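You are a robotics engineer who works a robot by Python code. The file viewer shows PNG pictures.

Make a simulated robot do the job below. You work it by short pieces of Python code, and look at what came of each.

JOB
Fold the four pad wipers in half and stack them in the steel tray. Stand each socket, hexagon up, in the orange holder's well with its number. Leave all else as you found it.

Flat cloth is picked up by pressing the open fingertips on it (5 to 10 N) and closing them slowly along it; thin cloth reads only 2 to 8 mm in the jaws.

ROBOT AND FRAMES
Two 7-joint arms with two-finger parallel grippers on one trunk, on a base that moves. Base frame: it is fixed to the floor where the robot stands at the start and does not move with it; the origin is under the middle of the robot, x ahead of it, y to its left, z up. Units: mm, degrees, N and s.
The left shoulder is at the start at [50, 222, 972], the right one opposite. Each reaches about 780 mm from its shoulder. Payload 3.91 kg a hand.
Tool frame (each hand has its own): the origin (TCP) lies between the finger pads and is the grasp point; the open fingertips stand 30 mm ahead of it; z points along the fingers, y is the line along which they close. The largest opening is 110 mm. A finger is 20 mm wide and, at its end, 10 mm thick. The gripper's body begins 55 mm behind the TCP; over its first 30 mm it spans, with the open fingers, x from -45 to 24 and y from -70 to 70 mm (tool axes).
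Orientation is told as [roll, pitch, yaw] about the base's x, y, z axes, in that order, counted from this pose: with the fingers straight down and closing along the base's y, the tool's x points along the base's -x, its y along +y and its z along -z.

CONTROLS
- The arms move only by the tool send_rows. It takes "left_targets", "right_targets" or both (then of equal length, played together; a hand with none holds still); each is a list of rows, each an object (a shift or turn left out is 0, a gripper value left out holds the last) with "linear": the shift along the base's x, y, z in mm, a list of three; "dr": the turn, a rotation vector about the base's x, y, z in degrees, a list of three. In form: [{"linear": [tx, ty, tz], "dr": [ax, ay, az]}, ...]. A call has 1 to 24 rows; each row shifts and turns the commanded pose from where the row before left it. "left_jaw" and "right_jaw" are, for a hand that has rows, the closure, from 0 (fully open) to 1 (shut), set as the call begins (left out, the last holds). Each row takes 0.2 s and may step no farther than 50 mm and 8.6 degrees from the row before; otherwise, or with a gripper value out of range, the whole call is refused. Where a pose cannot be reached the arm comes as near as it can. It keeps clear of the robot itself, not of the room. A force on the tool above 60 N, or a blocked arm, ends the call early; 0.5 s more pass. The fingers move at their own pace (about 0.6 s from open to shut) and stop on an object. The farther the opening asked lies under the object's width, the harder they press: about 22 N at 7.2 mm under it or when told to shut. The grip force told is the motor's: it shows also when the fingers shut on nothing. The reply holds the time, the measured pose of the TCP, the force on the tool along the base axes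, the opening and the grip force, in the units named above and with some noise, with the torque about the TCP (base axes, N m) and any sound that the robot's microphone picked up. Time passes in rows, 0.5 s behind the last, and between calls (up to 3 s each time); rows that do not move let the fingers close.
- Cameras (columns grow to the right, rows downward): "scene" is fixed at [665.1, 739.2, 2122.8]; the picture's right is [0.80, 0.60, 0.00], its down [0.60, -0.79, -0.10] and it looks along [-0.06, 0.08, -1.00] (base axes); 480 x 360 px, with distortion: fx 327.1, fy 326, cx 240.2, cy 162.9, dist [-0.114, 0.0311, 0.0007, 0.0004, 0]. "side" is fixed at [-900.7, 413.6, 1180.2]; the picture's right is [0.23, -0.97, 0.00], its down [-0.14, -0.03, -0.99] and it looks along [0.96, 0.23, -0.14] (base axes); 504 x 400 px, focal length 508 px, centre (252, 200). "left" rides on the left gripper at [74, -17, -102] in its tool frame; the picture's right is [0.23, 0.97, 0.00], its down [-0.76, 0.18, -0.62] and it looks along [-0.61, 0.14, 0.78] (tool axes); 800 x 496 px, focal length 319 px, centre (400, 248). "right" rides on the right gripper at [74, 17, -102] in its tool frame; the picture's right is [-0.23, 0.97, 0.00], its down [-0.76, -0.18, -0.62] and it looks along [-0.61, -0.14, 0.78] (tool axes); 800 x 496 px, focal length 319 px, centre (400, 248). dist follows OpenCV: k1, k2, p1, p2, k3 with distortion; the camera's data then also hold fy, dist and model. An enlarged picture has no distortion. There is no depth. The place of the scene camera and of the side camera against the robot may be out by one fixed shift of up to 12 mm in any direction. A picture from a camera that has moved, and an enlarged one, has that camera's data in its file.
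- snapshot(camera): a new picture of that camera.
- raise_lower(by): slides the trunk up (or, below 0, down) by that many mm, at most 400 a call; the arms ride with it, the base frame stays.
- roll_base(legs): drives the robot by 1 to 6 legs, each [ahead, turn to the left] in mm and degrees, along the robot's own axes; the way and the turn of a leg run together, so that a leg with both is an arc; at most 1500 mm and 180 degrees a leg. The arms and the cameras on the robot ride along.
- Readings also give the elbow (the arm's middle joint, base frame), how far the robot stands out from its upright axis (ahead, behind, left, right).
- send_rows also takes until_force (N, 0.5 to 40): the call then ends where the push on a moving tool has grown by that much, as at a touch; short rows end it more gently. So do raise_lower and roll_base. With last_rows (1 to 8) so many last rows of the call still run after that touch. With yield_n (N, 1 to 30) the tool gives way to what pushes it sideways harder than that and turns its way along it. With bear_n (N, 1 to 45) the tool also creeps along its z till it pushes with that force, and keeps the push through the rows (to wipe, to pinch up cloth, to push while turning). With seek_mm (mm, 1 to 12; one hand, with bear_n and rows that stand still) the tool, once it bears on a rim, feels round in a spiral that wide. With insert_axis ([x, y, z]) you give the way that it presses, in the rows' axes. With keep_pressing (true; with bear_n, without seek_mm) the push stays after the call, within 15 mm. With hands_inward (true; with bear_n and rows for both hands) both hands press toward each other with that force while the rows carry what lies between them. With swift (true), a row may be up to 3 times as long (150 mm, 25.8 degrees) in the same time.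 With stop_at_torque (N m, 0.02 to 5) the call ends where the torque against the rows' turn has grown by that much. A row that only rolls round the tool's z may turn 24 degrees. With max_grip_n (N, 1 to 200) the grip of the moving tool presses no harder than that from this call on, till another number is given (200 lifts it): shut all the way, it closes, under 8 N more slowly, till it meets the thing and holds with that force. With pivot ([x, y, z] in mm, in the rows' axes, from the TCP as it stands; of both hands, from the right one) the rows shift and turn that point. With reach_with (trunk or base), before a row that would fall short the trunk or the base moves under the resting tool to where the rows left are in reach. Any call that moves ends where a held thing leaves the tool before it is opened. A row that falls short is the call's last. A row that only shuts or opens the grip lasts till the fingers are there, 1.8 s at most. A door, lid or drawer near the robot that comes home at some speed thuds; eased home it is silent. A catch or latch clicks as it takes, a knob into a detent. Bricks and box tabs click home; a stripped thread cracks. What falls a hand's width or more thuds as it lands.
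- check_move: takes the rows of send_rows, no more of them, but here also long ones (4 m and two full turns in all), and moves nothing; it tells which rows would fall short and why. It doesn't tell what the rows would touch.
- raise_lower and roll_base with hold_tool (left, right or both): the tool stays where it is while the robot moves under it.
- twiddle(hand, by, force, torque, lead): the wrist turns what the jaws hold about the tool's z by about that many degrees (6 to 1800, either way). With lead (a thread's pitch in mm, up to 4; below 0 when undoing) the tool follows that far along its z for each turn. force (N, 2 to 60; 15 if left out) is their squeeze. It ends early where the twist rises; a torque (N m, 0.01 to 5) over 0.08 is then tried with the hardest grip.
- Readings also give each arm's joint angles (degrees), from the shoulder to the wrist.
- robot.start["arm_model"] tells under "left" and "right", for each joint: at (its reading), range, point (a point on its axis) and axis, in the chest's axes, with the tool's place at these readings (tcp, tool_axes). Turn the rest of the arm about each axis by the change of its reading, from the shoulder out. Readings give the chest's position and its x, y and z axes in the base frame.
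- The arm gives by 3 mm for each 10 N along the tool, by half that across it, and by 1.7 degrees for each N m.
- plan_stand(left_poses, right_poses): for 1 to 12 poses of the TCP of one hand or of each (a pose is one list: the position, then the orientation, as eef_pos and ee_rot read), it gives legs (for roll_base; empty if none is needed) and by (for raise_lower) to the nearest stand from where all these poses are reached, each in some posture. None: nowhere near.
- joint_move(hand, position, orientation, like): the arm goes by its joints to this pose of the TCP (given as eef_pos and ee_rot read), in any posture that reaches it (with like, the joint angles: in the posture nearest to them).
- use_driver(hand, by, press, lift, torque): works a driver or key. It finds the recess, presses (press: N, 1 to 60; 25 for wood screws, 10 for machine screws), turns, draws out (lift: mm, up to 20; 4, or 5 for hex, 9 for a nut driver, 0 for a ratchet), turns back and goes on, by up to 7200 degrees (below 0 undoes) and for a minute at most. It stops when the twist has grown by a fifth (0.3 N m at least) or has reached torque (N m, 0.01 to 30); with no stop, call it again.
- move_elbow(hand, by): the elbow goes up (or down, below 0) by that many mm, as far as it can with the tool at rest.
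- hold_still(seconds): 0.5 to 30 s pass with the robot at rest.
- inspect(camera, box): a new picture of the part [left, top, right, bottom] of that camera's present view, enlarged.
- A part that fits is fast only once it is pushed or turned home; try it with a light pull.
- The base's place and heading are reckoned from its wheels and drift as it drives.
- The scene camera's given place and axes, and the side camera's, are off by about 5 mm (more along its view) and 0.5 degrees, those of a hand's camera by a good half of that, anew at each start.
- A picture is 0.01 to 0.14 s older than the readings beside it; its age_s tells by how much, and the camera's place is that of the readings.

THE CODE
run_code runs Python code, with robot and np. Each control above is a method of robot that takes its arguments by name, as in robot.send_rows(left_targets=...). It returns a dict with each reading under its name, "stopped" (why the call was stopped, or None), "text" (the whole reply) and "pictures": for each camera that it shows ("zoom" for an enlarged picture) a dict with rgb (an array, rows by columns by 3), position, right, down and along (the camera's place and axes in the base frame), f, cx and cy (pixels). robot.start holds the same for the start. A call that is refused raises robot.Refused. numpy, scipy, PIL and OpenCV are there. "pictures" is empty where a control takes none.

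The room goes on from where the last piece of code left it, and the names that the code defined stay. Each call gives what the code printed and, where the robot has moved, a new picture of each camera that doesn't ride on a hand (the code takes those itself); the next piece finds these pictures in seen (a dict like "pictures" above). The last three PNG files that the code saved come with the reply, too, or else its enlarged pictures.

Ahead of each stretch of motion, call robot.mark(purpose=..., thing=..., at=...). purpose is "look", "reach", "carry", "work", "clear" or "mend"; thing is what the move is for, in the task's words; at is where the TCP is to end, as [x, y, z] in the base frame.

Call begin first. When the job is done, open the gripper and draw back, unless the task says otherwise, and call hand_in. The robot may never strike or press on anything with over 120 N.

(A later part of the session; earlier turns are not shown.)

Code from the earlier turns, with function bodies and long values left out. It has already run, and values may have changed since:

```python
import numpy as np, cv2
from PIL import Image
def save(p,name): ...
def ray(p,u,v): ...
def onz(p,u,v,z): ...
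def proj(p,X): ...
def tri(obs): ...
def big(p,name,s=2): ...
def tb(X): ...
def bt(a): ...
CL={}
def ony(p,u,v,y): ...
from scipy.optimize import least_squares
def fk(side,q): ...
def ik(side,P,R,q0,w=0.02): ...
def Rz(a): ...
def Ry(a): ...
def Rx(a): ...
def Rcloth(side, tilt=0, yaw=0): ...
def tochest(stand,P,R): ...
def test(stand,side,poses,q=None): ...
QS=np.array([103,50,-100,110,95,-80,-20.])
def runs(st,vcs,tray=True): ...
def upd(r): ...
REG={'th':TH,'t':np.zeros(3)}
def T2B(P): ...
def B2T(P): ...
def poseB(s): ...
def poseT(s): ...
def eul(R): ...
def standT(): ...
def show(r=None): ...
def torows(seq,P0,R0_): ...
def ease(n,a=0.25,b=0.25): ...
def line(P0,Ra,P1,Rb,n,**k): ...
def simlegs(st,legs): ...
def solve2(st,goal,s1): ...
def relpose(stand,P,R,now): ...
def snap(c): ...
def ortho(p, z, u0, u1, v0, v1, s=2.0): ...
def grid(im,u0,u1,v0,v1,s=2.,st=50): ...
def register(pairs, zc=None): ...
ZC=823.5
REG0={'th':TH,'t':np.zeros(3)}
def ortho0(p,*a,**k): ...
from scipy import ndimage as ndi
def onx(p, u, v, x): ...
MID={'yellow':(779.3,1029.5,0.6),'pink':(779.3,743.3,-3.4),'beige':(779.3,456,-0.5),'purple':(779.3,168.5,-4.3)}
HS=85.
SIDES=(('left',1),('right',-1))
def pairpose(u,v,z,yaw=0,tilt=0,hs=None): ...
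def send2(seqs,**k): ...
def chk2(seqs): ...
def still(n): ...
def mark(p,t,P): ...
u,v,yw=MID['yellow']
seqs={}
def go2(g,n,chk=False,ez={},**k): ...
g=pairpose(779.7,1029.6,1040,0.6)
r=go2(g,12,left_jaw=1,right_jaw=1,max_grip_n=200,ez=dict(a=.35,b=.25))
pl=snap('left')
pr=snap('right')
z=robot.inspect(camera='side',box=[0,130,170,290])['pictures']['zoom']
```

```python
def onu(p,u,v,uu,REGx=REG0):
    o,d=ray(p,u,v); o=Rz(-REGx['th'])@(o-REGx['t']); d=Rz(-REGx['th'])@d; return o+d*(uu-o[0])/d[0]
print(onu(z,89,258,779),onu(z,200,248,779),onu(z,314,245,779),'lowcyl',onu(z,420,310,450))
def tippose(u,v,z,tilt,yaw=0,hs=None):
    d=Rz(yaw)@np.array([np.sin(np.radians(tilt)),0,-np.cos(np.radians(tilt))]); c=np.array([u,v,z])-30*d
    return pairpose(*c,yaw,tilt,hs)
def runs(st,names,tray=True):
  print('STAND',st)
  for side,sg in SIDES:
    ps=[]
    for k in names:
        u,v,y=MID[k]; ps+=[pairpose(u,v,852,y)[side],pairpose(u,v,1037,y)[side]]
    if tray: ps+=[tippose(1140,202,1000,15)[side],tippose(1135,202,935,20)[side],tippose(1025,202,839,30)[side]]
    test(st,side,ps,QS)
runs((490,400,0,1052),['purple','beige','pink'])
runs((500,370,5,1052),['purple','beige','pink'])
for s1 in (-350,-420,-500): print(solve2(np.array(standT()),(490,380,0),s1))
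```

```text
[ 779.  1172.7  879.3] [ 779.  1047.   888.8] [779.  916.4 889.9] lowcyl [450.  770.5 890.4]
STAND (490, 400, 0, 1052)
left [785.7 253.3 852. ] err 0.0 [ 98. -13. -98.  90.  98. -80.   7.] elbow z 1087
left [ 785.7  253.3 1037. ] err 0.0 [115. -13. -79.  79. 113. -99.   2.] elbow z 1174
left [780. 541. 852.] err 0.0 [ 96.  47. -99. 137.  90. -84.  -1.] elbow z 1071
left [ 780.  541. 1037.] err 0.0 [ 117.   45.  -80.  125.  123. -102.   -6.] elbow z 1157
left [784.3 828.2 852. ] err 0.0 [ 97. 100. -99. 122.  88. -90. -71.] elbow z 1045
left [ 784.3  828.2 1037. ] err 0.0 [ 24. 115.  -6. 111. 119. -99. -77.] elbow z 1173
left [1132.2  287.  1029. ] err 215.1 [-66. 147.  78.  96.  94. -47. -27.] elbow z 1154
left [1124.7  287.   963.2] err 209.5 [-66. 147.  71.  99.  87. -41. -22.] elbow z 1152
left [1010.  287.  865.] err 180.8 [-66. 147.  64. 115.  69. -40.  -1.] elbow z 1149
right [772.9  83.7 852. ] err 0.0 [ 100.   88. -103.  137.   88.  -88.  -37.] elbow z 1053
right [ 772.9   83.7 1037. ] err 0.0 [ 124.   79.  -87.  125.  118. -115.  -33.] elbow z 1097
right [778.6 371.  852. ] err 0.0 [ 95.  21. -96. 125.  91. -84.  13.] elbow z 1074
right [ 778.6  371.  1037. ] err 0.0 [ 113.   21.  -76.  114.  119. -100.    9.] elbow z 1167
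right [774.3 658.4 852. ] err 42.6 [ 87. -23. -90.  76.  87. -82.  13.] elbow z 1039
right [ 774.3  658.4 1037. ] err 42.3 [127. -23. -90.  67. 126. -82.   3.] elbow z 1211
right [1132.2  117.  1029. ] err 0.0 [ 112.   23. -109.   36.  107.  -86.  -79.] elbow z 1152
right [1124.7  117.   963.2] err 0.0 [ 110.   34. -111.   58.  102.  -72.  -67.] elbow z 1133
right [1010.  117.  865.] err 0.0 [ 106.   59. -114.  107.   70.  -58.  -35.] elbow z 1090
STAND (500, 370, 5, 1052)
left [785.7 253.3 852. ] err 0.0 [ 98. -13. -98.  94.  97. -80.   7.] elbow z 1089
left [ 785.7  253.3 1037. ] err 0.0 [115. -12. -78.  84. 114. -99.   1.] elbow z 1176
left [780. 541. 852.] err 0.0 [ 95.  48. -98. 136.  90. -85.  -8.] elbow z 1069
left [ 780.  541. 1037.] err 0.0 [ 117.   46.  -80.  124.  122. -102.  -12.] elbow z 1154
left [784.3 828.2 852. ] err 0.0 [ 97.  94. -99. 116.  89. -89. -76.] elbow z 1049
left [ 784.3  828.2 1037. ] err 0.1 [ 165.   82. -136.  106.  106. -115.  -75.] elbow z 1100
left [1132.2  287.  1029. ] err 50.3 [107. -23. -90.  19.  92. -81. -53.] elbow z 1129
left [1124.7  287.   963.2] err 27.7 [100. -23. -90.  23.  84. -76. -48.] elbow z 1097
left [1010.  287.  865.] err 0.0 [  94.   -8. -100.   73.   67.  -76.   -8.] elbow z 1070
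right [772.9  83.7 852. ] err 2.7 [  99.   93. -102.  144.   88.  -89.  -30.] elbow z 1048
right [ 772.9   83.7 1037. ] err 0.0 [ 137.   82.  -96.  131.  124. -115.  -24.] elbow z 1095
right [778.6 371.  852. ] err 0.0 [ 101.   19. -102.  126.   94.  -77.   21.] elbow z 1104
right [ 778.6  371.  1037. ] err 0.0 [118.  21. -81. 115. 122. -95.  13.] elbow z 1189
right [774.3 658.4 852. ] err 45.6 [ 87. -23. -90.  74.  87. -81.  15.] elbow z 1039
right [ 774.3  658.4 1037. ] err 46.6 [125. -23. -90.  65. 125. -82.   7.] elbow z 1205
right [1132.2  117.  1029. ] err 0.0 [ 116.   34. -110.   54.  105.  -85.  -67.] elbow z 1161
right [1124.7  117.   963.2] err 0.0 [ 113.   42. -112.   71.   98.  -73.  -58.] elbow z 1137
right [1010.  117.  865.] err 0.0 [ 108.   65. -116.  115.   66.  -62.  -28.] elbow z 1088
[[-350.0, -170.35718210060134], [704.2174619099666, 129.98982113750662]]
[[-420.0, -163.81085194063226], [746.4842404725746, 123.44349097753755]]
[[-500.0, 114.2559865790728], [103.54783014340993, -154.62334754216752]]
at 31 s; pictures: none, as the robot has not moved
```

```python
B=(480,365,-12)
def runs(st,names,tray=True):
  print('STAND',st)
  for side,sg in SIDES:
    ps=[]
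    for k in names:
        u,v,y=MID[k]; ps+=[pairpose(u,v,852,y)[side],pairpose(u,v,1055,y)[side]]
    if tray: ps+=[tippose(1140,202,1015,15)[side],tippose(1135,202,945,20)[side],tippose(1017,202,839,30)[side]]
    test(st,side,ps,QS)
runs((*B,1087),['purple','beige']); runs((480,365,25,1087),['pink'],False)
st=np.array(standT())
f=lambda x: simlegs(st,[[x[0],0],[0,x[1]],[x[2],0]])-np.array(B)
x=least_squares(f,[-390,-52,370]).x; legs=[[float(x[0]),0.],[0.,float(x[1])],[float(x[2]),0.]]; print(legs)
```

```text
STAND (480, 365, -12, 1087)
left [785.7 253.3 852. ] err 0.0 [  94.    6. -102.  106.   90.  -78.   17.] elbow z 1102
left [ 785.7  253.3 1055. ] err 0.0 [112.   7. -82.  98. 113. -97.  12.] elbow z 1201
left [780. 541. 852.] err 5.3 [  91.   72. -104.  144.   81.  -83.   -6.] elbow z 1084
left [ 780.  541. 1055.] err 0.0 [ 120.   68.  -81.  135.  124. -106.   -6.] elbow z 1153
left [1132.2  287.  1044. ] err 8.9 [ 105.  -13. -102.    8.   99.  -88.  -58.] elbow z 1157
left [1124.7  287.   973.2] err 0.0 [ 102.   -0. -106.   39.   95.  -77.  -39.] elbow z 1145
left [1002.  287.  865.] err 0.0 [  99.   13. -112.   90.   67.  -71.    7.] elbow z 1123
right [772.9  83.7 852. ] err 0.0 [  97.   59. -108.  127.   86.  -78.  -30.] elbow z 1102
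right [ 772.9   83.7 1055. ] err 0.0 [ 120.   56.  -92.  118.  116. -102.  -33.] elbow z 1176
right [778.6 371.  852. ] err 0.0 [  94.    1. -102.  107.   90.  -78.    4.] elbow z 1103
right [ 778.6  371.  1055. ] err 0.0 [112.   2. -79. 100. 114. -97.  -1.] elbow z 1202
right [1132.2  117.  1044. ] err 21.8 [103.  -6. -91.   8.  94. -84. -88.] elbow z 1154
right [1124.7  117.   973.2] err 0.0 [ 97.   2. -93.  24.  92. -76. -80.] elbow z 1123
right [1002.  117.  865.] err 0.0 [ 86.  37. -95.  94.  62. -63. -37.] elbow z 1066
STAND (480, 365, 25, 1087)
left [784.3 828.2 852. ] err 0.0 [  95.   54. -105.   94.   92.  -79.  -80.] elbow z 1099
left [ 784.3  828.2 1055. ] err 0.0 [ 115.   51.  -97.   86.  105. -104.  -82.] elbow z 1171
right [774.3 658.4 852. ] err 0.0 [  92.  -13. -101.   71.   96.  -80.   21.] elbow z 1092
right [ 774.3  658.4 1055. ] err 0.0 [111. -14. -85.  62. 109. -99.  17.] elbow z 1193
[[-427.9615014639534, 0.0], [0.0, -52.3673609630947], [396.10755978155487, 0.0]]
at 31 s; pictures: none, as the robot has not moved
```

```python
B=(483,335,-6)
st=np.array(standT())
f=lambda x: simlegs(st,[[x[0],0],[0,x[1]],[x[2],0]])-np.array(B)
f2=lambda x: simlegs(st,[[x[0],0],[0,x[1]],[x[2],20]])-np.array(B)
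x=least_squares(f2,[-390,-62,370]).x; legs=[[float(x[0]),0.],[0.,float(x[1])],[float(x[2]),20.]]; print(legs, simlegs(st,legs[:1]))
mark('carry','yellow pad wiper',[1000,300,1072])
r=upd(robot.raise_lower(by=35))
r=upd(robot.roll_base(legs=legs)); show(r)
def both(name='a.png'):
    global pl,pr
    pl=snap('left');pr=snap('right'); Image.fromarray(np.vstack([pl['rgb'],pr['rgb']]).astype(np.uint8)).save(name)
both()
```

```text
[[-428.4177464118684, 0.0], [0.0, -66.3673609630947], [408.6196529590497, 20.0]] [ 92.2 447.1  40.4]
left [1007.4  332.2 1071.1] [  -0.2    0.  -136.8] F [-2.6 -0.4 -0.8] w 2.5 g 7.5 q [ 109.   12.  -89.   59.  104. -104.  -80.]
right [ 883.7  216.2 1072.7] [ 0.2 -0.1 43.7] F [1.2 2.1 0. ] w 2.3 g 21.7 q [ 111.   24.  -84.   92.  110. -103.   21.]
stand [ 478.9  333.7   -7.2 1087.7] t 40.3
at 41 s; pictures: scene, side, a.png
```

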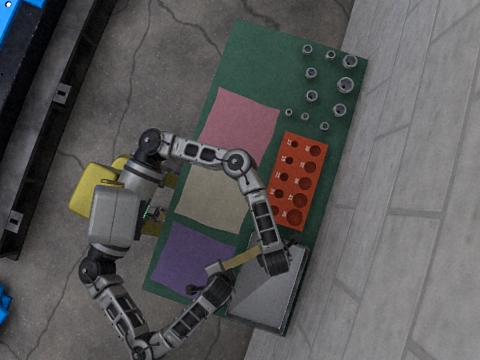

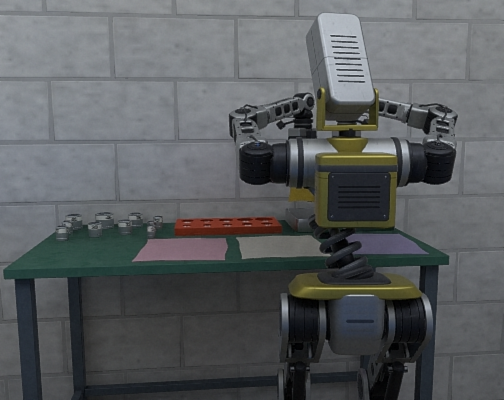

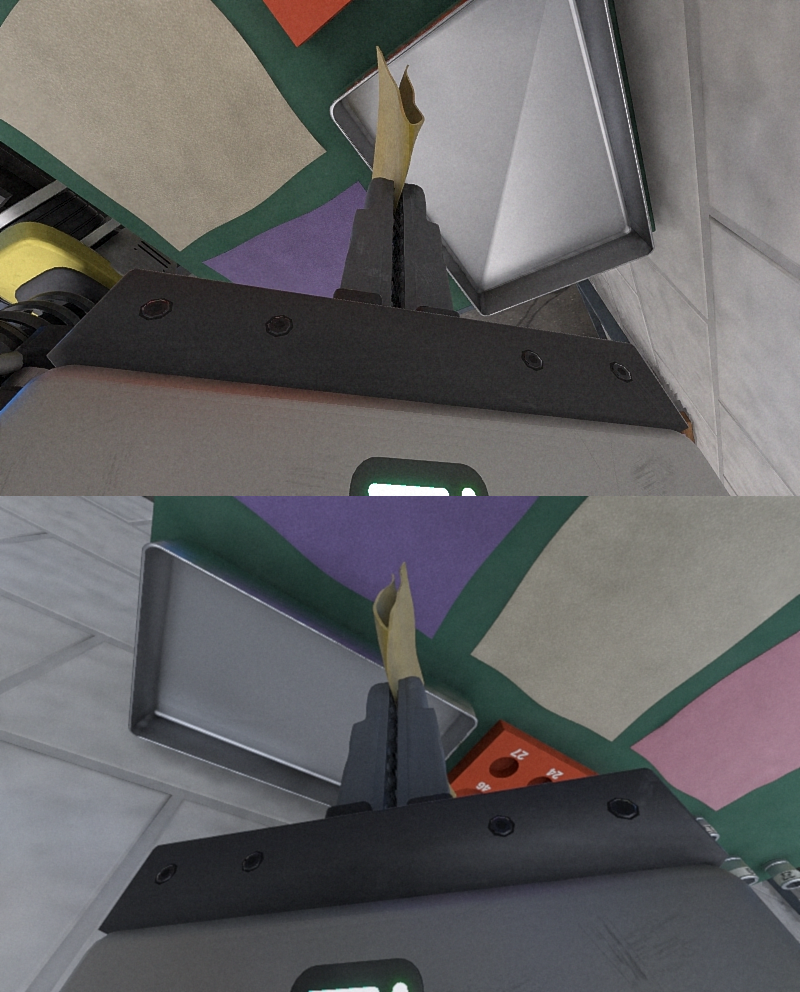

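```python
print(tri([(pl,327,152),(pr,471.5,654-496)]),tri([(pl,360,183),(pr,433,638-496)]),tri([(pl,298,47),(pr,503,720-496)]))
register([(CL['beige'][2],onz(pl,327,152,ZC)),(CL['beige'][3],onz(pl,180,250,ZC)),(CL['purple'][0],onz(pl,204,263,ZC)),(CL['purple'][1],onz(pl,360,183,ZC)),
 (CL['beige'][2],onz(pr,471.5,654-496,ZC)),(CL['purple'][1],onz(pr,433,638-496,ZC)),(CL['beige'][1],onz(pr,614,741-496,ZC)),(CL['pink'][2],onz(pr,632,747-496,ZC)),(CL['pink'][1],onz(pr,718,809-496,ZC))])
show()
for a,b in [((332,107),(476,722-496)),((483,314),(146,545-496)),((652,252),(131,731-496))]:
    X,e=tri([(pl,*a),(pr,*b)]); print(B2T(X),e)
X,e=tri([(pl,628,230),(pr,157,714-496)]); print('floor corner',B2T(X),e)
bx=(880,1230,-20,430)
Image.fromarray(np.hstack([grid(ortho(p,873,*bx,s=1.5),*bx,s=1.5) for p in (pl,pr)])).save('a.png')
```

```text
(array([724. , 624.5, 823.6]), [0.5554557237630943, 0.5554557237630756]) (array([749. , 580.6, 825.4]), [0.41099197245713565, 0.41099197245720187]) (array([736.1, 726. , 829.9]), [1.5165287023343605, 1.5165287023344398])
REG {'th': np.float64(21.11990166343296), 't': array([ -6.6, -15.3,   0. ])} res [[-1.8, 1.1], [0.9, -2.2], [2.8, -0.5], [-1.4, 2.3], [-2.8, 1.6], [-1.4, 0.4], [1.7, -3.3], [0.5, -0.2], [1.4, 0.8]]
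left [1016.4  342.1 1071.1] [  -0.2    0.  -136.6] F [-2.6 -0.4 -0.8] w 2.5 g 7.5 q [ 109.   12.  -89.   59.  104. -104.  -80.]
right [ 893.1  225.7 1072.7] [ 0.2 -0.1 43.9] F [1.2 2.1 0. ] w 2.3 g 21.7 q [ 111.   24.  -84.   92.  110. -103.   21.]
stand [ 487.8  341.7   -7.  1087.7] t 40.3
[963.3 371.7 868.9] [0.9869594875497741, 0.9869594875496652]
[959.9  31.2 872.1] [3.8439268145141625, 3.8439268145142034]
[1179.6   28.6  871.4] [0.5764746913173312, 0.5764746913169012]
floor corner [1175.3   36.7  832.7] [2.310146645110127, 2.310146645110432]
at 41 s; pictures: a.png
```

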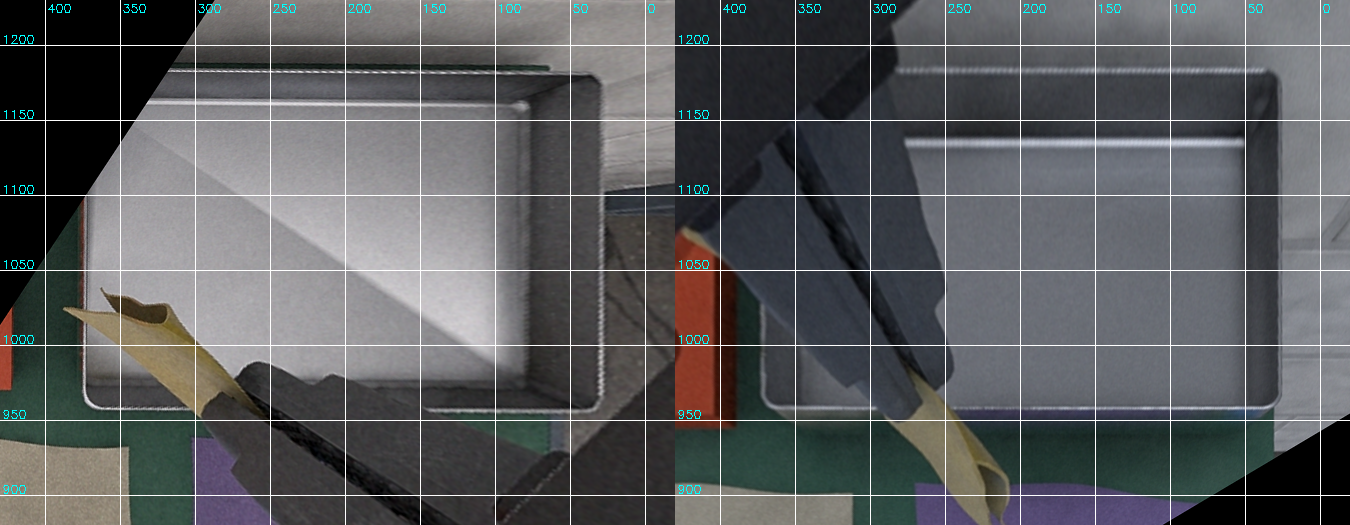

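```python
def curpair():
    a,Ra=poseT('left'); b,_=poseT('right'); d=a-b; yaw=np.degrees(np.arctan2(d[1],d[0]))-90
    zax=Ra[:,2]; tilt=np.degrees(np.arcsin((Rz(-yaw)@zax)[0])); c=(a+b)/2+30*zax
    return np.array([*c,tilt,yaw,np.linalg.norm(d)/2])
def pairseq(params):
    seqs={s:[] for s,_ in SIDES}
    for p in params:
        g=tippose(*p[:3],p[3],p[4],p[5])
        for s in seqs: seqs[s].append(g[s])
    return seqs
def bez(ctrl,ts):
    out=[]
    for t in ts:
        c=np.array(ctrl,float)
        while len(c)>1: c=c[:-1]*(1-t)+c[1:]*t
        out.append(c[0])
    return out
p0=curpair(); print(p0)
VT=201.
ctrl=[p0,[1040,240,1042,8,-15,p0[5]],[1125,VT,1035,20,0,p0[5]],[1140,VT,968,22,0,p0[5]]]
ps=bez(ctrl,ease(14,.25,.35)); print(np.array(ps))
seqs=pairseq(ps); print(chk2(seqs))
```

```text
[ 954.7  284.  1041.9   -0.2  -46.7   84.8]
[[ 958.5  282.  1041.9    0.2  -45.2   84.8]
 [ 969.6  276.3 1041.8    1.3  -41.3   84.8]
 [ 987.9  267.  1041.5    3.2  -35.1   84.8]
 [1013.1  254.6 1040.2    5.9  -27.3   84.8]
 [1037.2  243.  1037.7    8.7  -20.5   84.8]
 [1059.9  232.3 1033.7   11.5  -14.7   84.8]
 [1080.7  222.9 1027.9   14.1   -9.9   84.8]
 [1099.2  214.8 1019.9   16.5   -6.    84.8]
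 [1114.9  208.5 1009.3   18.6   -3.1   84.8]
 [1126.6  204.2  997.2   20.2   -1.3   84.8]
 [1133.7  202.1  986.    21.1   -0.4   84.8]
 [1137.5  201.2  976.9   21.7   -0.1   84.8]
 [1139.3  201.   971.    21.9   -0.    84.8]
 [1140.   201.   968.    22.     0.    84.8]]
every row is in reach
at 41 s; pictures: scene, side
```

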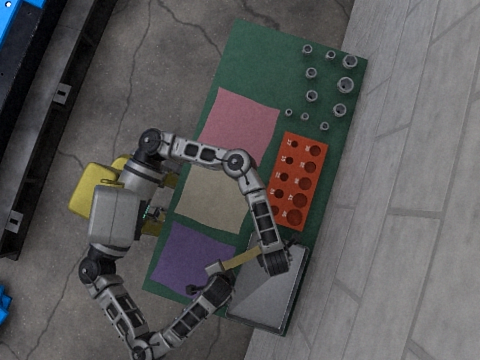

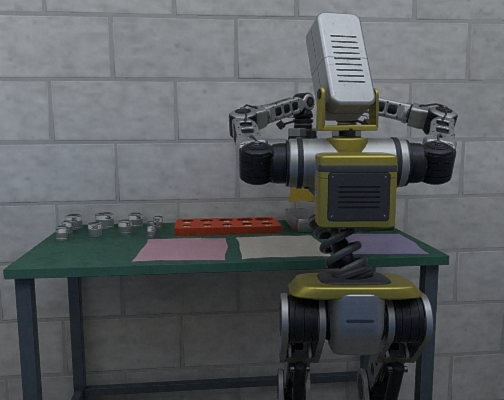

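```python
ctrl[-1][0]=1135; ctrl[-2][0]=1120
ps=bez(ctrl,ease(14,.25,.35))
mark('carry','yellow pad wiper',tippose(1017,VT,840,30)['left'][0])
r=send2(pairseq(ps),left_jaw=1,right_jaw=1,max_grip_n=200); show(r); both()
```

```text
left [1124.1  285.8  995.7] [ 21.8   0.  -89.8] F [-1.3  0.9  0.6] w 2.5 g 7.7 q [102.  -2. -96.  41.  86. -80. -40.]
right [1124.9  116.1  996. ] [-21.8   0.   90. ] F [-0.6  2.6 -0.5] w 2.3 g 22.0 q [ 99.  17. -89.  50.  85. -78. -64.]
stand [ 488.3  341.6   -7.  1088. ] t 44.6
  | left joints allow a turn about the tool's z of: [130.0, -210.0]
  | right joints allow a turn about the tool's z of: [230.0, -100.0]
at 45 s; pictures: scene, side, a.png
```

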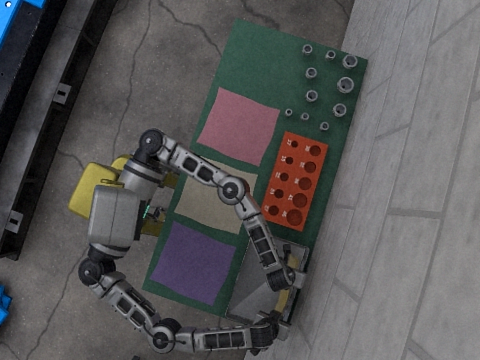

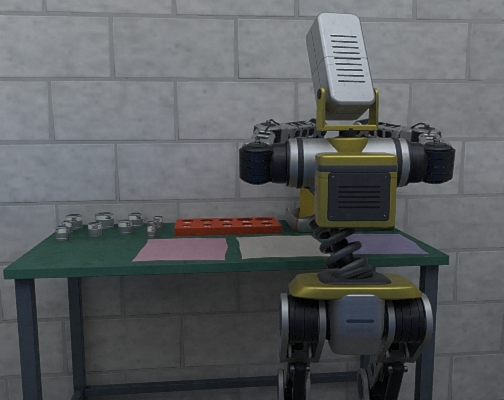

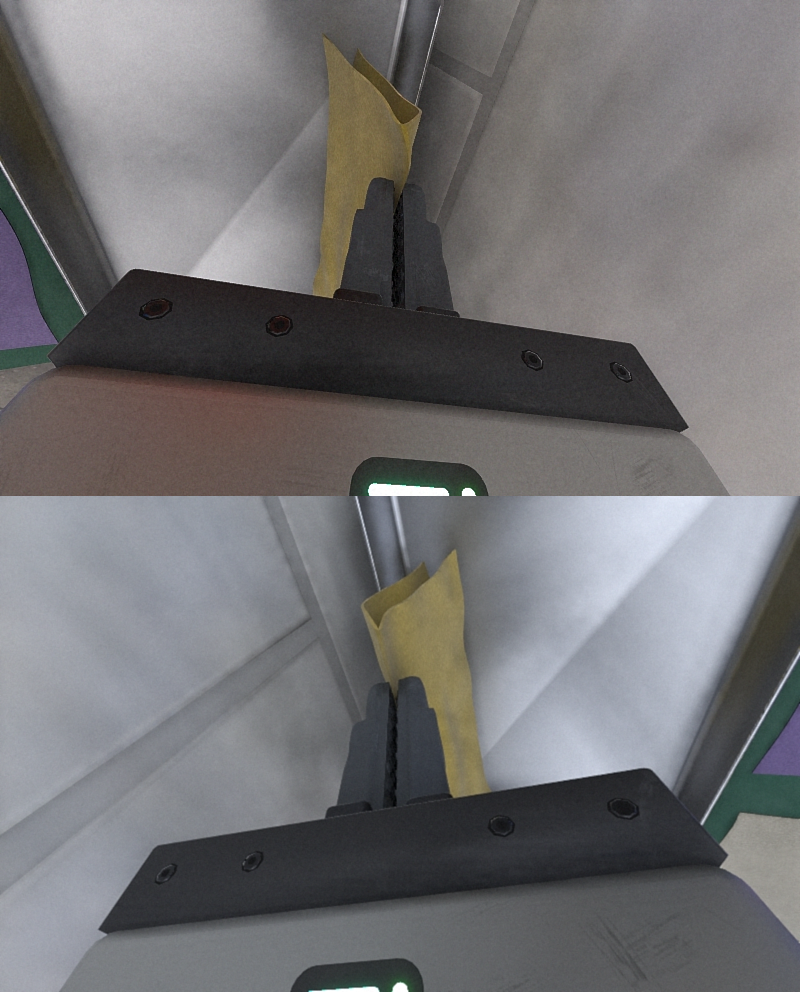

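```python
def onv(p,u,v,vv):
    o,d=ray(p,u,v); o=B2T(o); d=Rz(-REG['th'])@d; return o+d*(vv-o[1])/d[1]
print(onv(pl,324,34,326),onv(pl,359,50,324),onv(pr,456,549-496,76),onv(pr,424,562-496,78),onv(pl,420,110,325))
p0=curpair(); print(p0)
def laypath(p0,z0,uend=1018,n=14):
    hs=p0[5]
    ctrl=[p0,[1112,VT,z0+122,24,0,hs],[1075,VT,z0+88,28,0,hs],[uend,VT,z0+15,30,0,hs]]
    return bez(ctrl,ease(n,.2,.3))
ps=laypath(p0,826); print(np.array(ps)[:,[0,2,3]]); print(chk2(pairseq(ps)))
r=send2(pairseq(ps)); show(r); both()
```

```text
[1125.4  326.   822.4] [1144.7  324.   844.1] [1126.8   76.   874.3] [1144.1   78.   883.4] [1136.2  325.   963.7]
[1135.6  201.   968.    21.8    0.2   84.8]
[[1134.4  967.    21.9]
 [1130.6  963.7   22.3]
 [1123.9  957.8   22.9]
 [1115.5  950.2   23.7]
 [1106.4  941.6   24.5]
 [1096.4  931.7   25.4]
 [1085.6  920.4   26.3]
 [1073.8  907.7   27.1]
 [1061.1  893.4   27.9]
 [1047.4  877.4   28.7]
 [1035.2  862.6   29.3]
 [1026.1  851.3   29.7]
 [1020.4  844.1   29.9]
 [1018.   841.    30. ]]
every row is in reach
left [1003.2  285.1  867.4] [ 30.2   0.3 -89.9] F [-1.7  0.3 -1. ] w 2.5 g 7.5 q [  98.   10. -110.   91.   66.  -71.    5.]
right [1002.2  116.   866.7] [-30.   -0.1  90.1] F [0.  1.5 0.6] w 2.3 g 21.2 q [ 88.  42. -98. 102.  60. -64. -29.]
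stand [ 488.3  341.6   -7.  1087.7] t 48.3
  | left joints allow a turn about the tool's z of: [180.0, -230.0]
  | right joints allow a turn about the tool's z of: [280.0, -160.0]
at 48 s; pictures: scene, side, a.png
```

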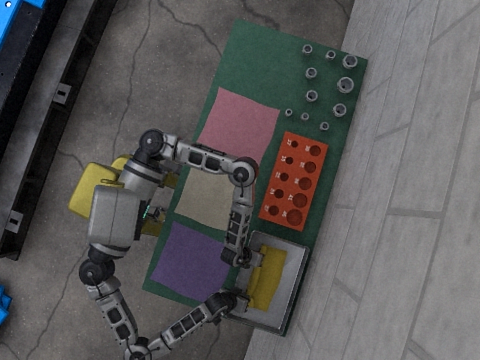

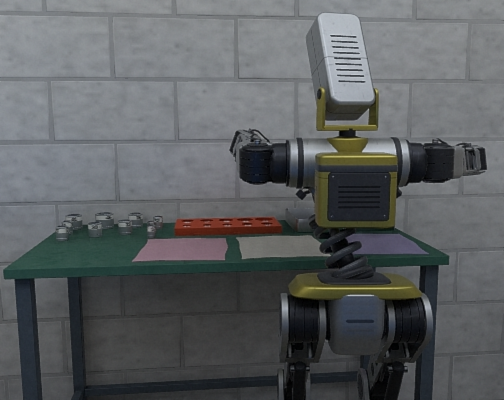

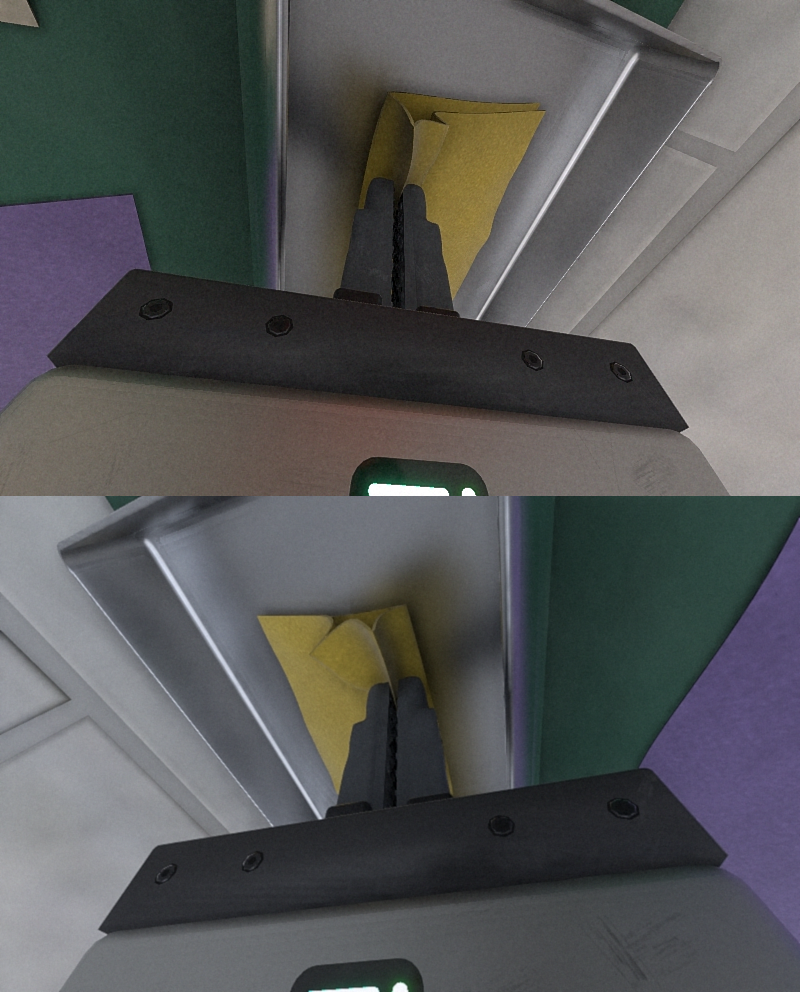

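```python
bx=(940,1200,20,390)
def orthos(z,bx,name,s=2.,cams=None,st=50):
    Image.fromarray(np.hstack([grid(ortho(p,z,*bx,s=s),*bx,s=s,st=st) for p in (cams or (pl,pr))])).save(name)
orthos(828,bx,'a.png')
z1=robot.inspect(camera='left',box=[330,60,570,230])['pictures']['zoom']
z2=robot.inspect(camera='right',box=[230,70,470,240])['pictures']['zoom']
Image.fromarray(np.vstack([z1['rgb'],z2['rgb']]).astype(np.uint8)).save('b.png')
zt=robot.inspect(camera='scene',box=[215,225,320,340])['pictures']['zoom']; big(zt,'c.png')
```

```text
at 48 s; pictures: a.png, b.png, c.png
```

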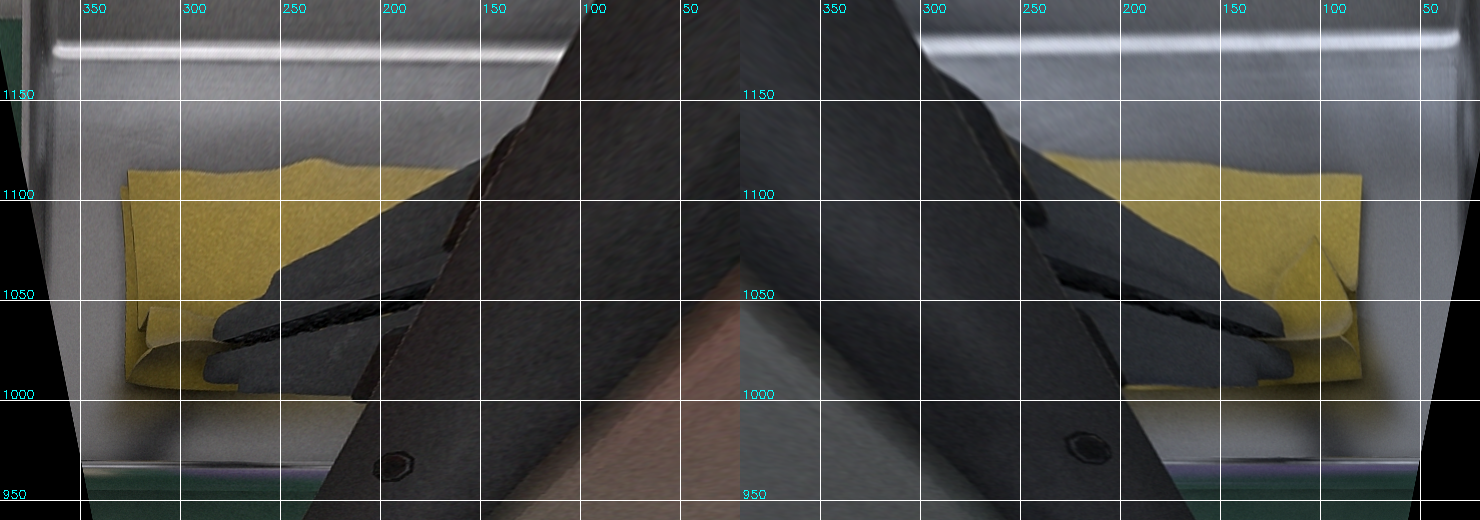

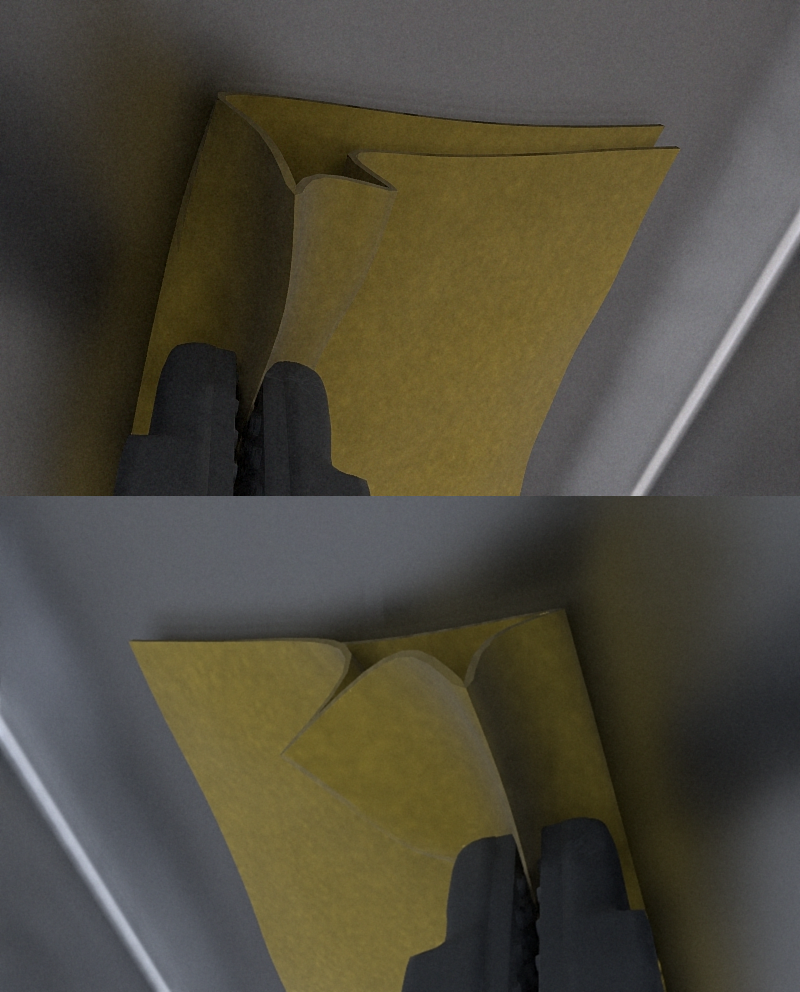

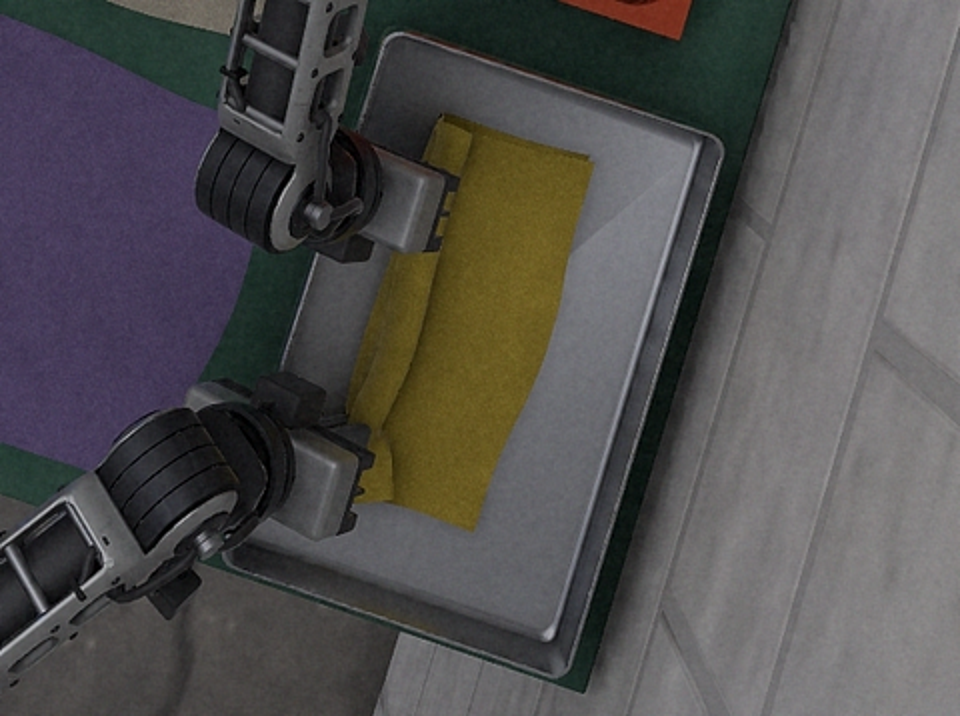

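```python
p0=curpair(); print(p0)
ps=bez([p0,[1004,VT,846,20,0,p0[5]],[991,VT,843,10,0,p0[5]]],ease(7,.3,.3))
mark('work','yellow pad wiper',tippose(991,VT,843,10)['left'][0])
r=send2(pairseq(ps)); show(r); both()
z1=robot.inspect(camera='left',box=[330,60,630,260])['pictures']['zoom']
z2=robot.inspect(camera='right',box=[170,70,470,270])['pictures']['zoom']
Image.fromarray(np.vstack([z1['rgb'],z2['rgb']]).astype(np.uint8)).save('b.png')
orthos(828,bx,'a.png')
```

```text
[1017.8  200.7  841.1   30.2   -0.3   84.6]
left [985.2 286.3 873. ] [ 10.1  -0.5 -90.2] F [-0.9  1.2  0.5] w 2.5 g 6.7 q [  95.   11. -103.   81.   87.  -76.  -12.]
right [985.8 116.9 872.7] [-10.4   0.   90.1] F [1.6 1.4 1. ] w 2.3 g 22.1 q [ 91.  37. -97.  91.  83. -77. -42.]
stand [ 488.3  341.6   -7.  1087.7] t 50.1
  | left joints allow a turn about the tool's z of: [160.0, -180.0]
  | right joints allow a turn about the tool's z of: [210.0, -130.0]
at 50 s; pictures: scene, side, b.png, a.png
```

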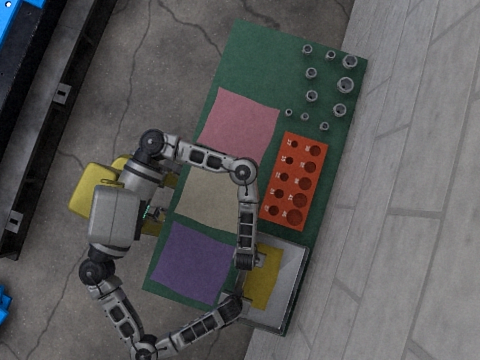

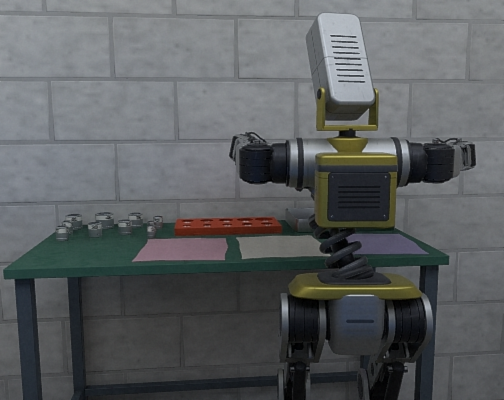

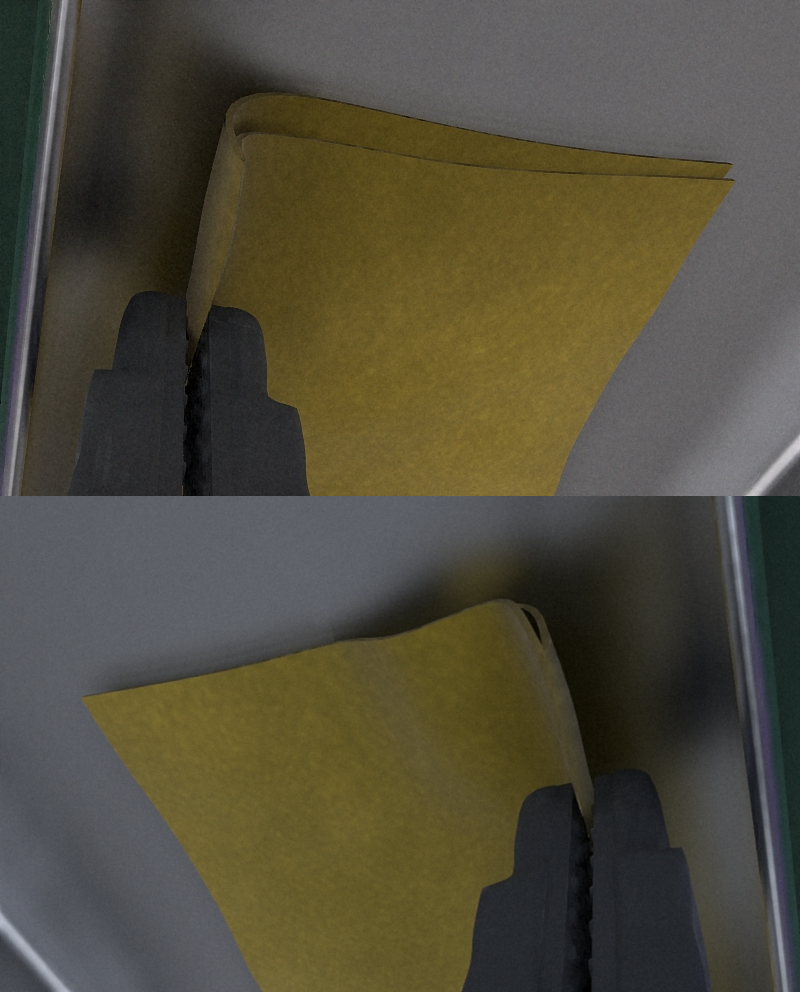

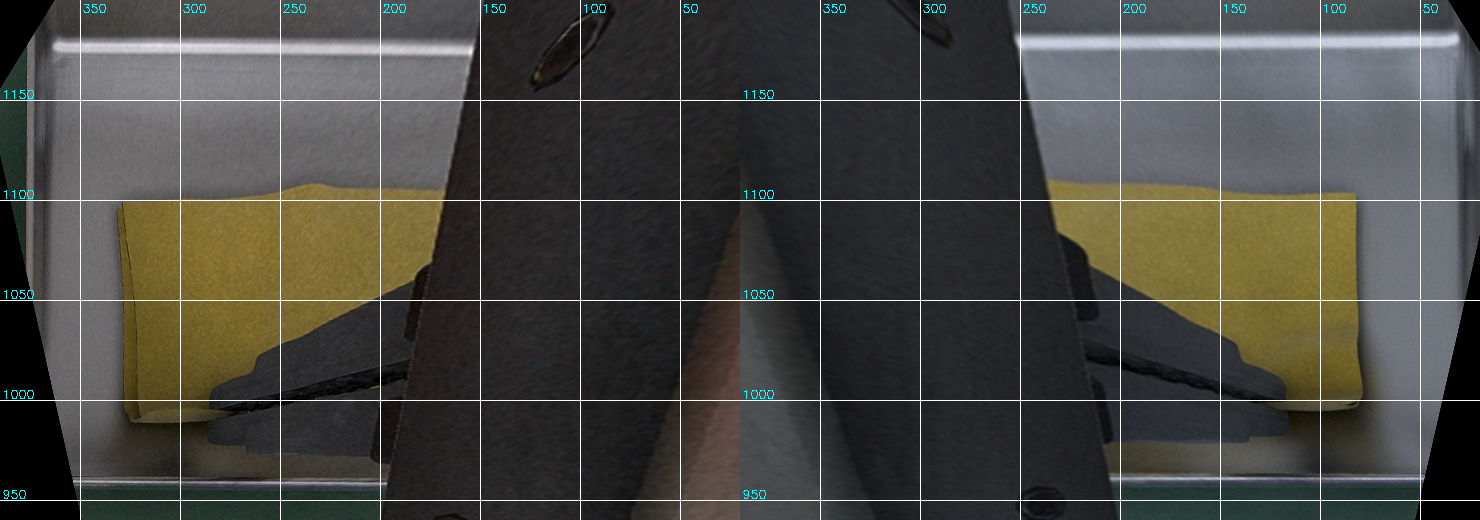

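```python
def jaw(w): return float(1-w/110.)
p0=curpair()
mark('clear','yellow pad wiper',tippose(984,VT,900,6)['left'][0])
ps=[p0,p0]+bez([p0,[989,VT,870,9,0,p0[5]],[984,VT,900,6,0,p0[5]]],ease(5,.4,.2))
r=send2(pairseq(ps),left_jaw=jaw(15),right_jaw=jaw(15)); show(r); both('b.png')
orthos(828,bx,'a.png')
```

```text
left [980.7 285.7 929.6] [  6.2   0.1 -89.7] F [-1.8  0.3 -0.6] w 15.5 g 0.0 q [100.  11. -99.  79.  96. -83. -16.]
right [980.8 116.2 930.2] [-5.9  0.4 90. ] F [ 0.9  0.  -1.7] w 15.3 g 0.0 q [ 96.  36. -94.  88.  91. -86. -45.]
stand [ 488.3  341.7   -7.  1089.2] t 52.0
  | left joints allow a turn about the tool's z of: [150.0, -190.0]
  | right joints allow a turn about the tool's z of: [210.0, -120.0]
at 52 s; pictures: scene, side, b.png, a.png
```

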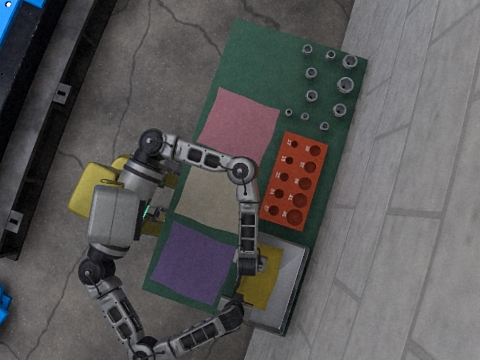

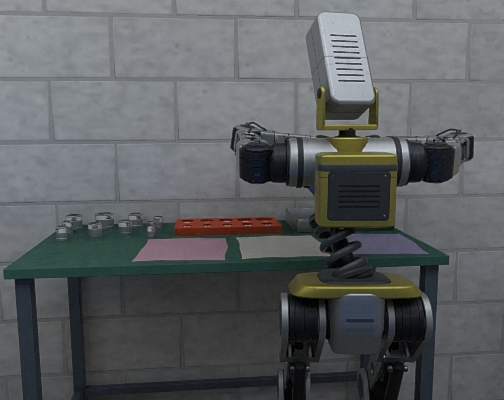

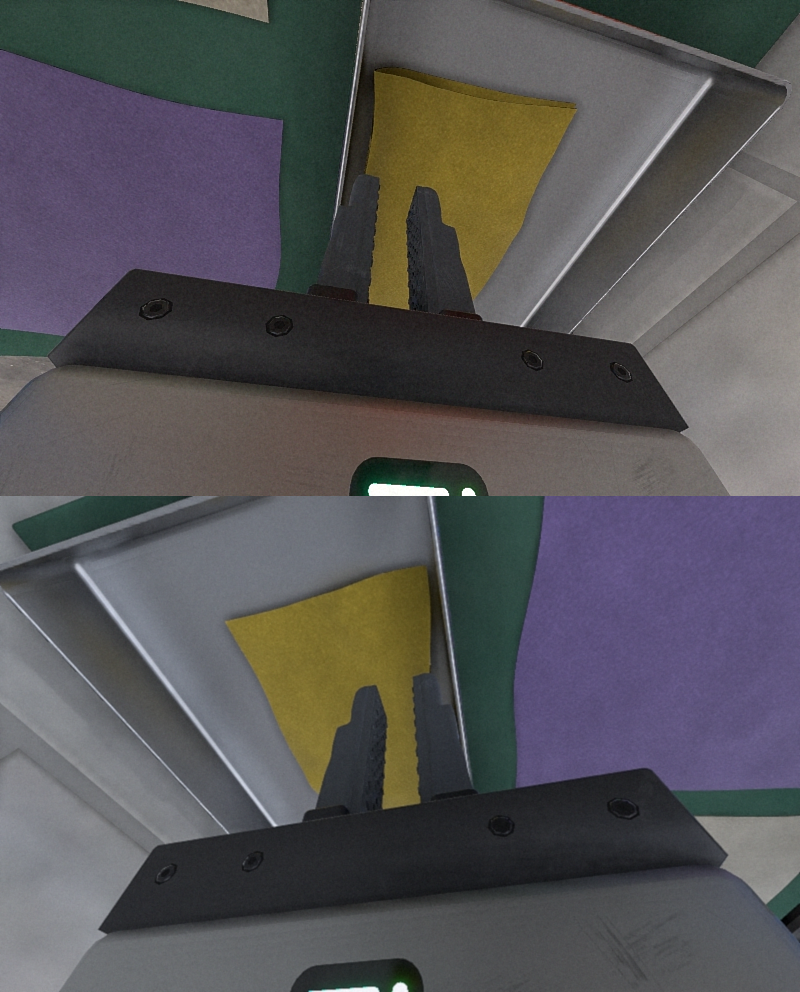

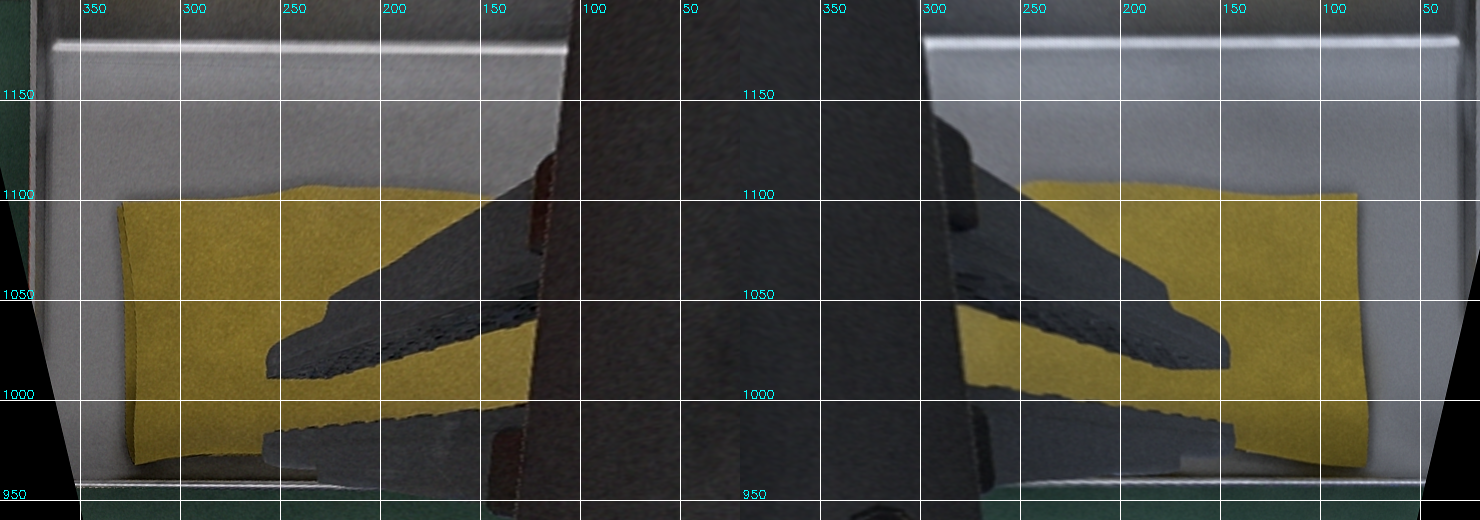

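```python
def corner(p,name,i,z=None,R=22):
    z=ZC if z is None else z
    C=CL[name]; c=C[i,:2]; d=c-C[:,:2].mean(0); d=np.sign(d)/np.sqrt(2); s=4.
    u0,u1,v0,v1=c[0]-R,c[0]+R,c[1]-R,c[1]+R
    im=cv2.GaussianBlur(ortho(p,z,u0,u1,v0,v1,s=s),(0,0),1.2).astype(float)
    uu=u1-np.arange(im.shape[0])/s; vv=v1-np.arange(im.shape[1])/s; Ug,Vg=np.meshgrid(uu,vv,indexing='ij')
    ok=im.sum(2)>20
    ch=im/(im.sum(2,keepdims=True)+1e-6)
    a=(Ug-c[0])*np.sign(d[0]); b=(Vg-c[1])*np.sign(d[1])
    ins=ch[(a<-12)&(b<-12)&ok]; out=ch[((a>8)|(b>8))&ok]
    if len(ins)<50 or len(out)<50: return None
    ci,co=np.median(ins,0),np.median(out,0)
    m=(((ch-co)@(ci-co))/np.sum((ci-co)**2)>0.5)&ok
    lab,n=ndi.label(m); k=np.bincount(lab[(a<-12)&(b<-12)&m]).argmax(); m=lab==k
    sc=np.where(m,a+b,-1e9); j=np.unravel_index(sc.argmax(),sc.shape)
    return np.array([Ug[j],Vg[j],z])
def findcloth(name):
    pts=[corner(pl,name,0),corner(pl,name,1),corner(pr,name,2),corner(pr,name,3)]
    idx=[i for i in range(4) if pts[i] is not None]
    print('corner offsets',[(i,(pts[i]-CL[name][i])[:2].round(1).tolist()) for i in idx])
    a=CL[name][idx,:2]; b=np.array([pts[i][:2] for i in idx]); ca,cb=a.mean(0),b.mean(0); H=(a-ca).T@(b-cb); th=np.degrees(np.arctan2(H[0,1]-H[1,0],H[0,0]+H[1,1]))
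    m=Rz(th)[:2,:2]@(np.array(MID[name][:2])-ca)+cb
    print('mid',m,MID[name][2]+th); return m[0],m[1],MID[name][2]+th
def tohover(name,n=12):
    u,v,yw=MID[name]; p0=curpair()
    mark('reach',name+' pad wiper',pairpose(u,v,852,yw)['left'][0])
    ctrl=[p0,[p0[0]-70,p0[1]+(v-p0[1])*.2,p0[2]+15,p0[3]/2,p0[4],p0[5]],[u+10,v,915,0,yw,HS],[u,v,ZC+40,0,yw,HS]]
    seqs=pairseq(bez(ctrl,ease(n,.2,.3))); c=chk2(seqs); print(c)
    if 'every row' not in c: return
    r=send2(seqs,left_jaw=jaw(52),right_jaw=jaw(52)); show(r); both()
tohover('purple',10)
fc=findcloth('purple')
```

```text
every row is in reach
left [786.4 252.9 893.1] [ -0.2   0.2 -94.4] F [-2.1  1.2 -0.4] w 52.6 g 0.1 q [ 99.   5. -99. 108.  97. -80.  14.]
right [773.2  83.2 892.8] [-0.2 -0.3 85.8] F [1.3 0.5 1.3] w 52.4 g 0.0 q [ 95.  65. -97. 135.  90. -87. -23.]
stand [ 488.3  341.6   -7.  1087.7] t 54.4
  | left joints allow a turn about the tool's z of: [180.0, -160.0]
  | right joints allow a turn about the tool's z of: [190.0, -150.0]
corner offsets [(0, [-4.2, 1.2]), (1, [-0.8, -2.2]), (2, [0.0, -2.0]), (3, [-2.5, -1.8])]
mid [777.4 167.3] -4.3470511662267795
at 54 s; pictures: scene, side, a.png
```

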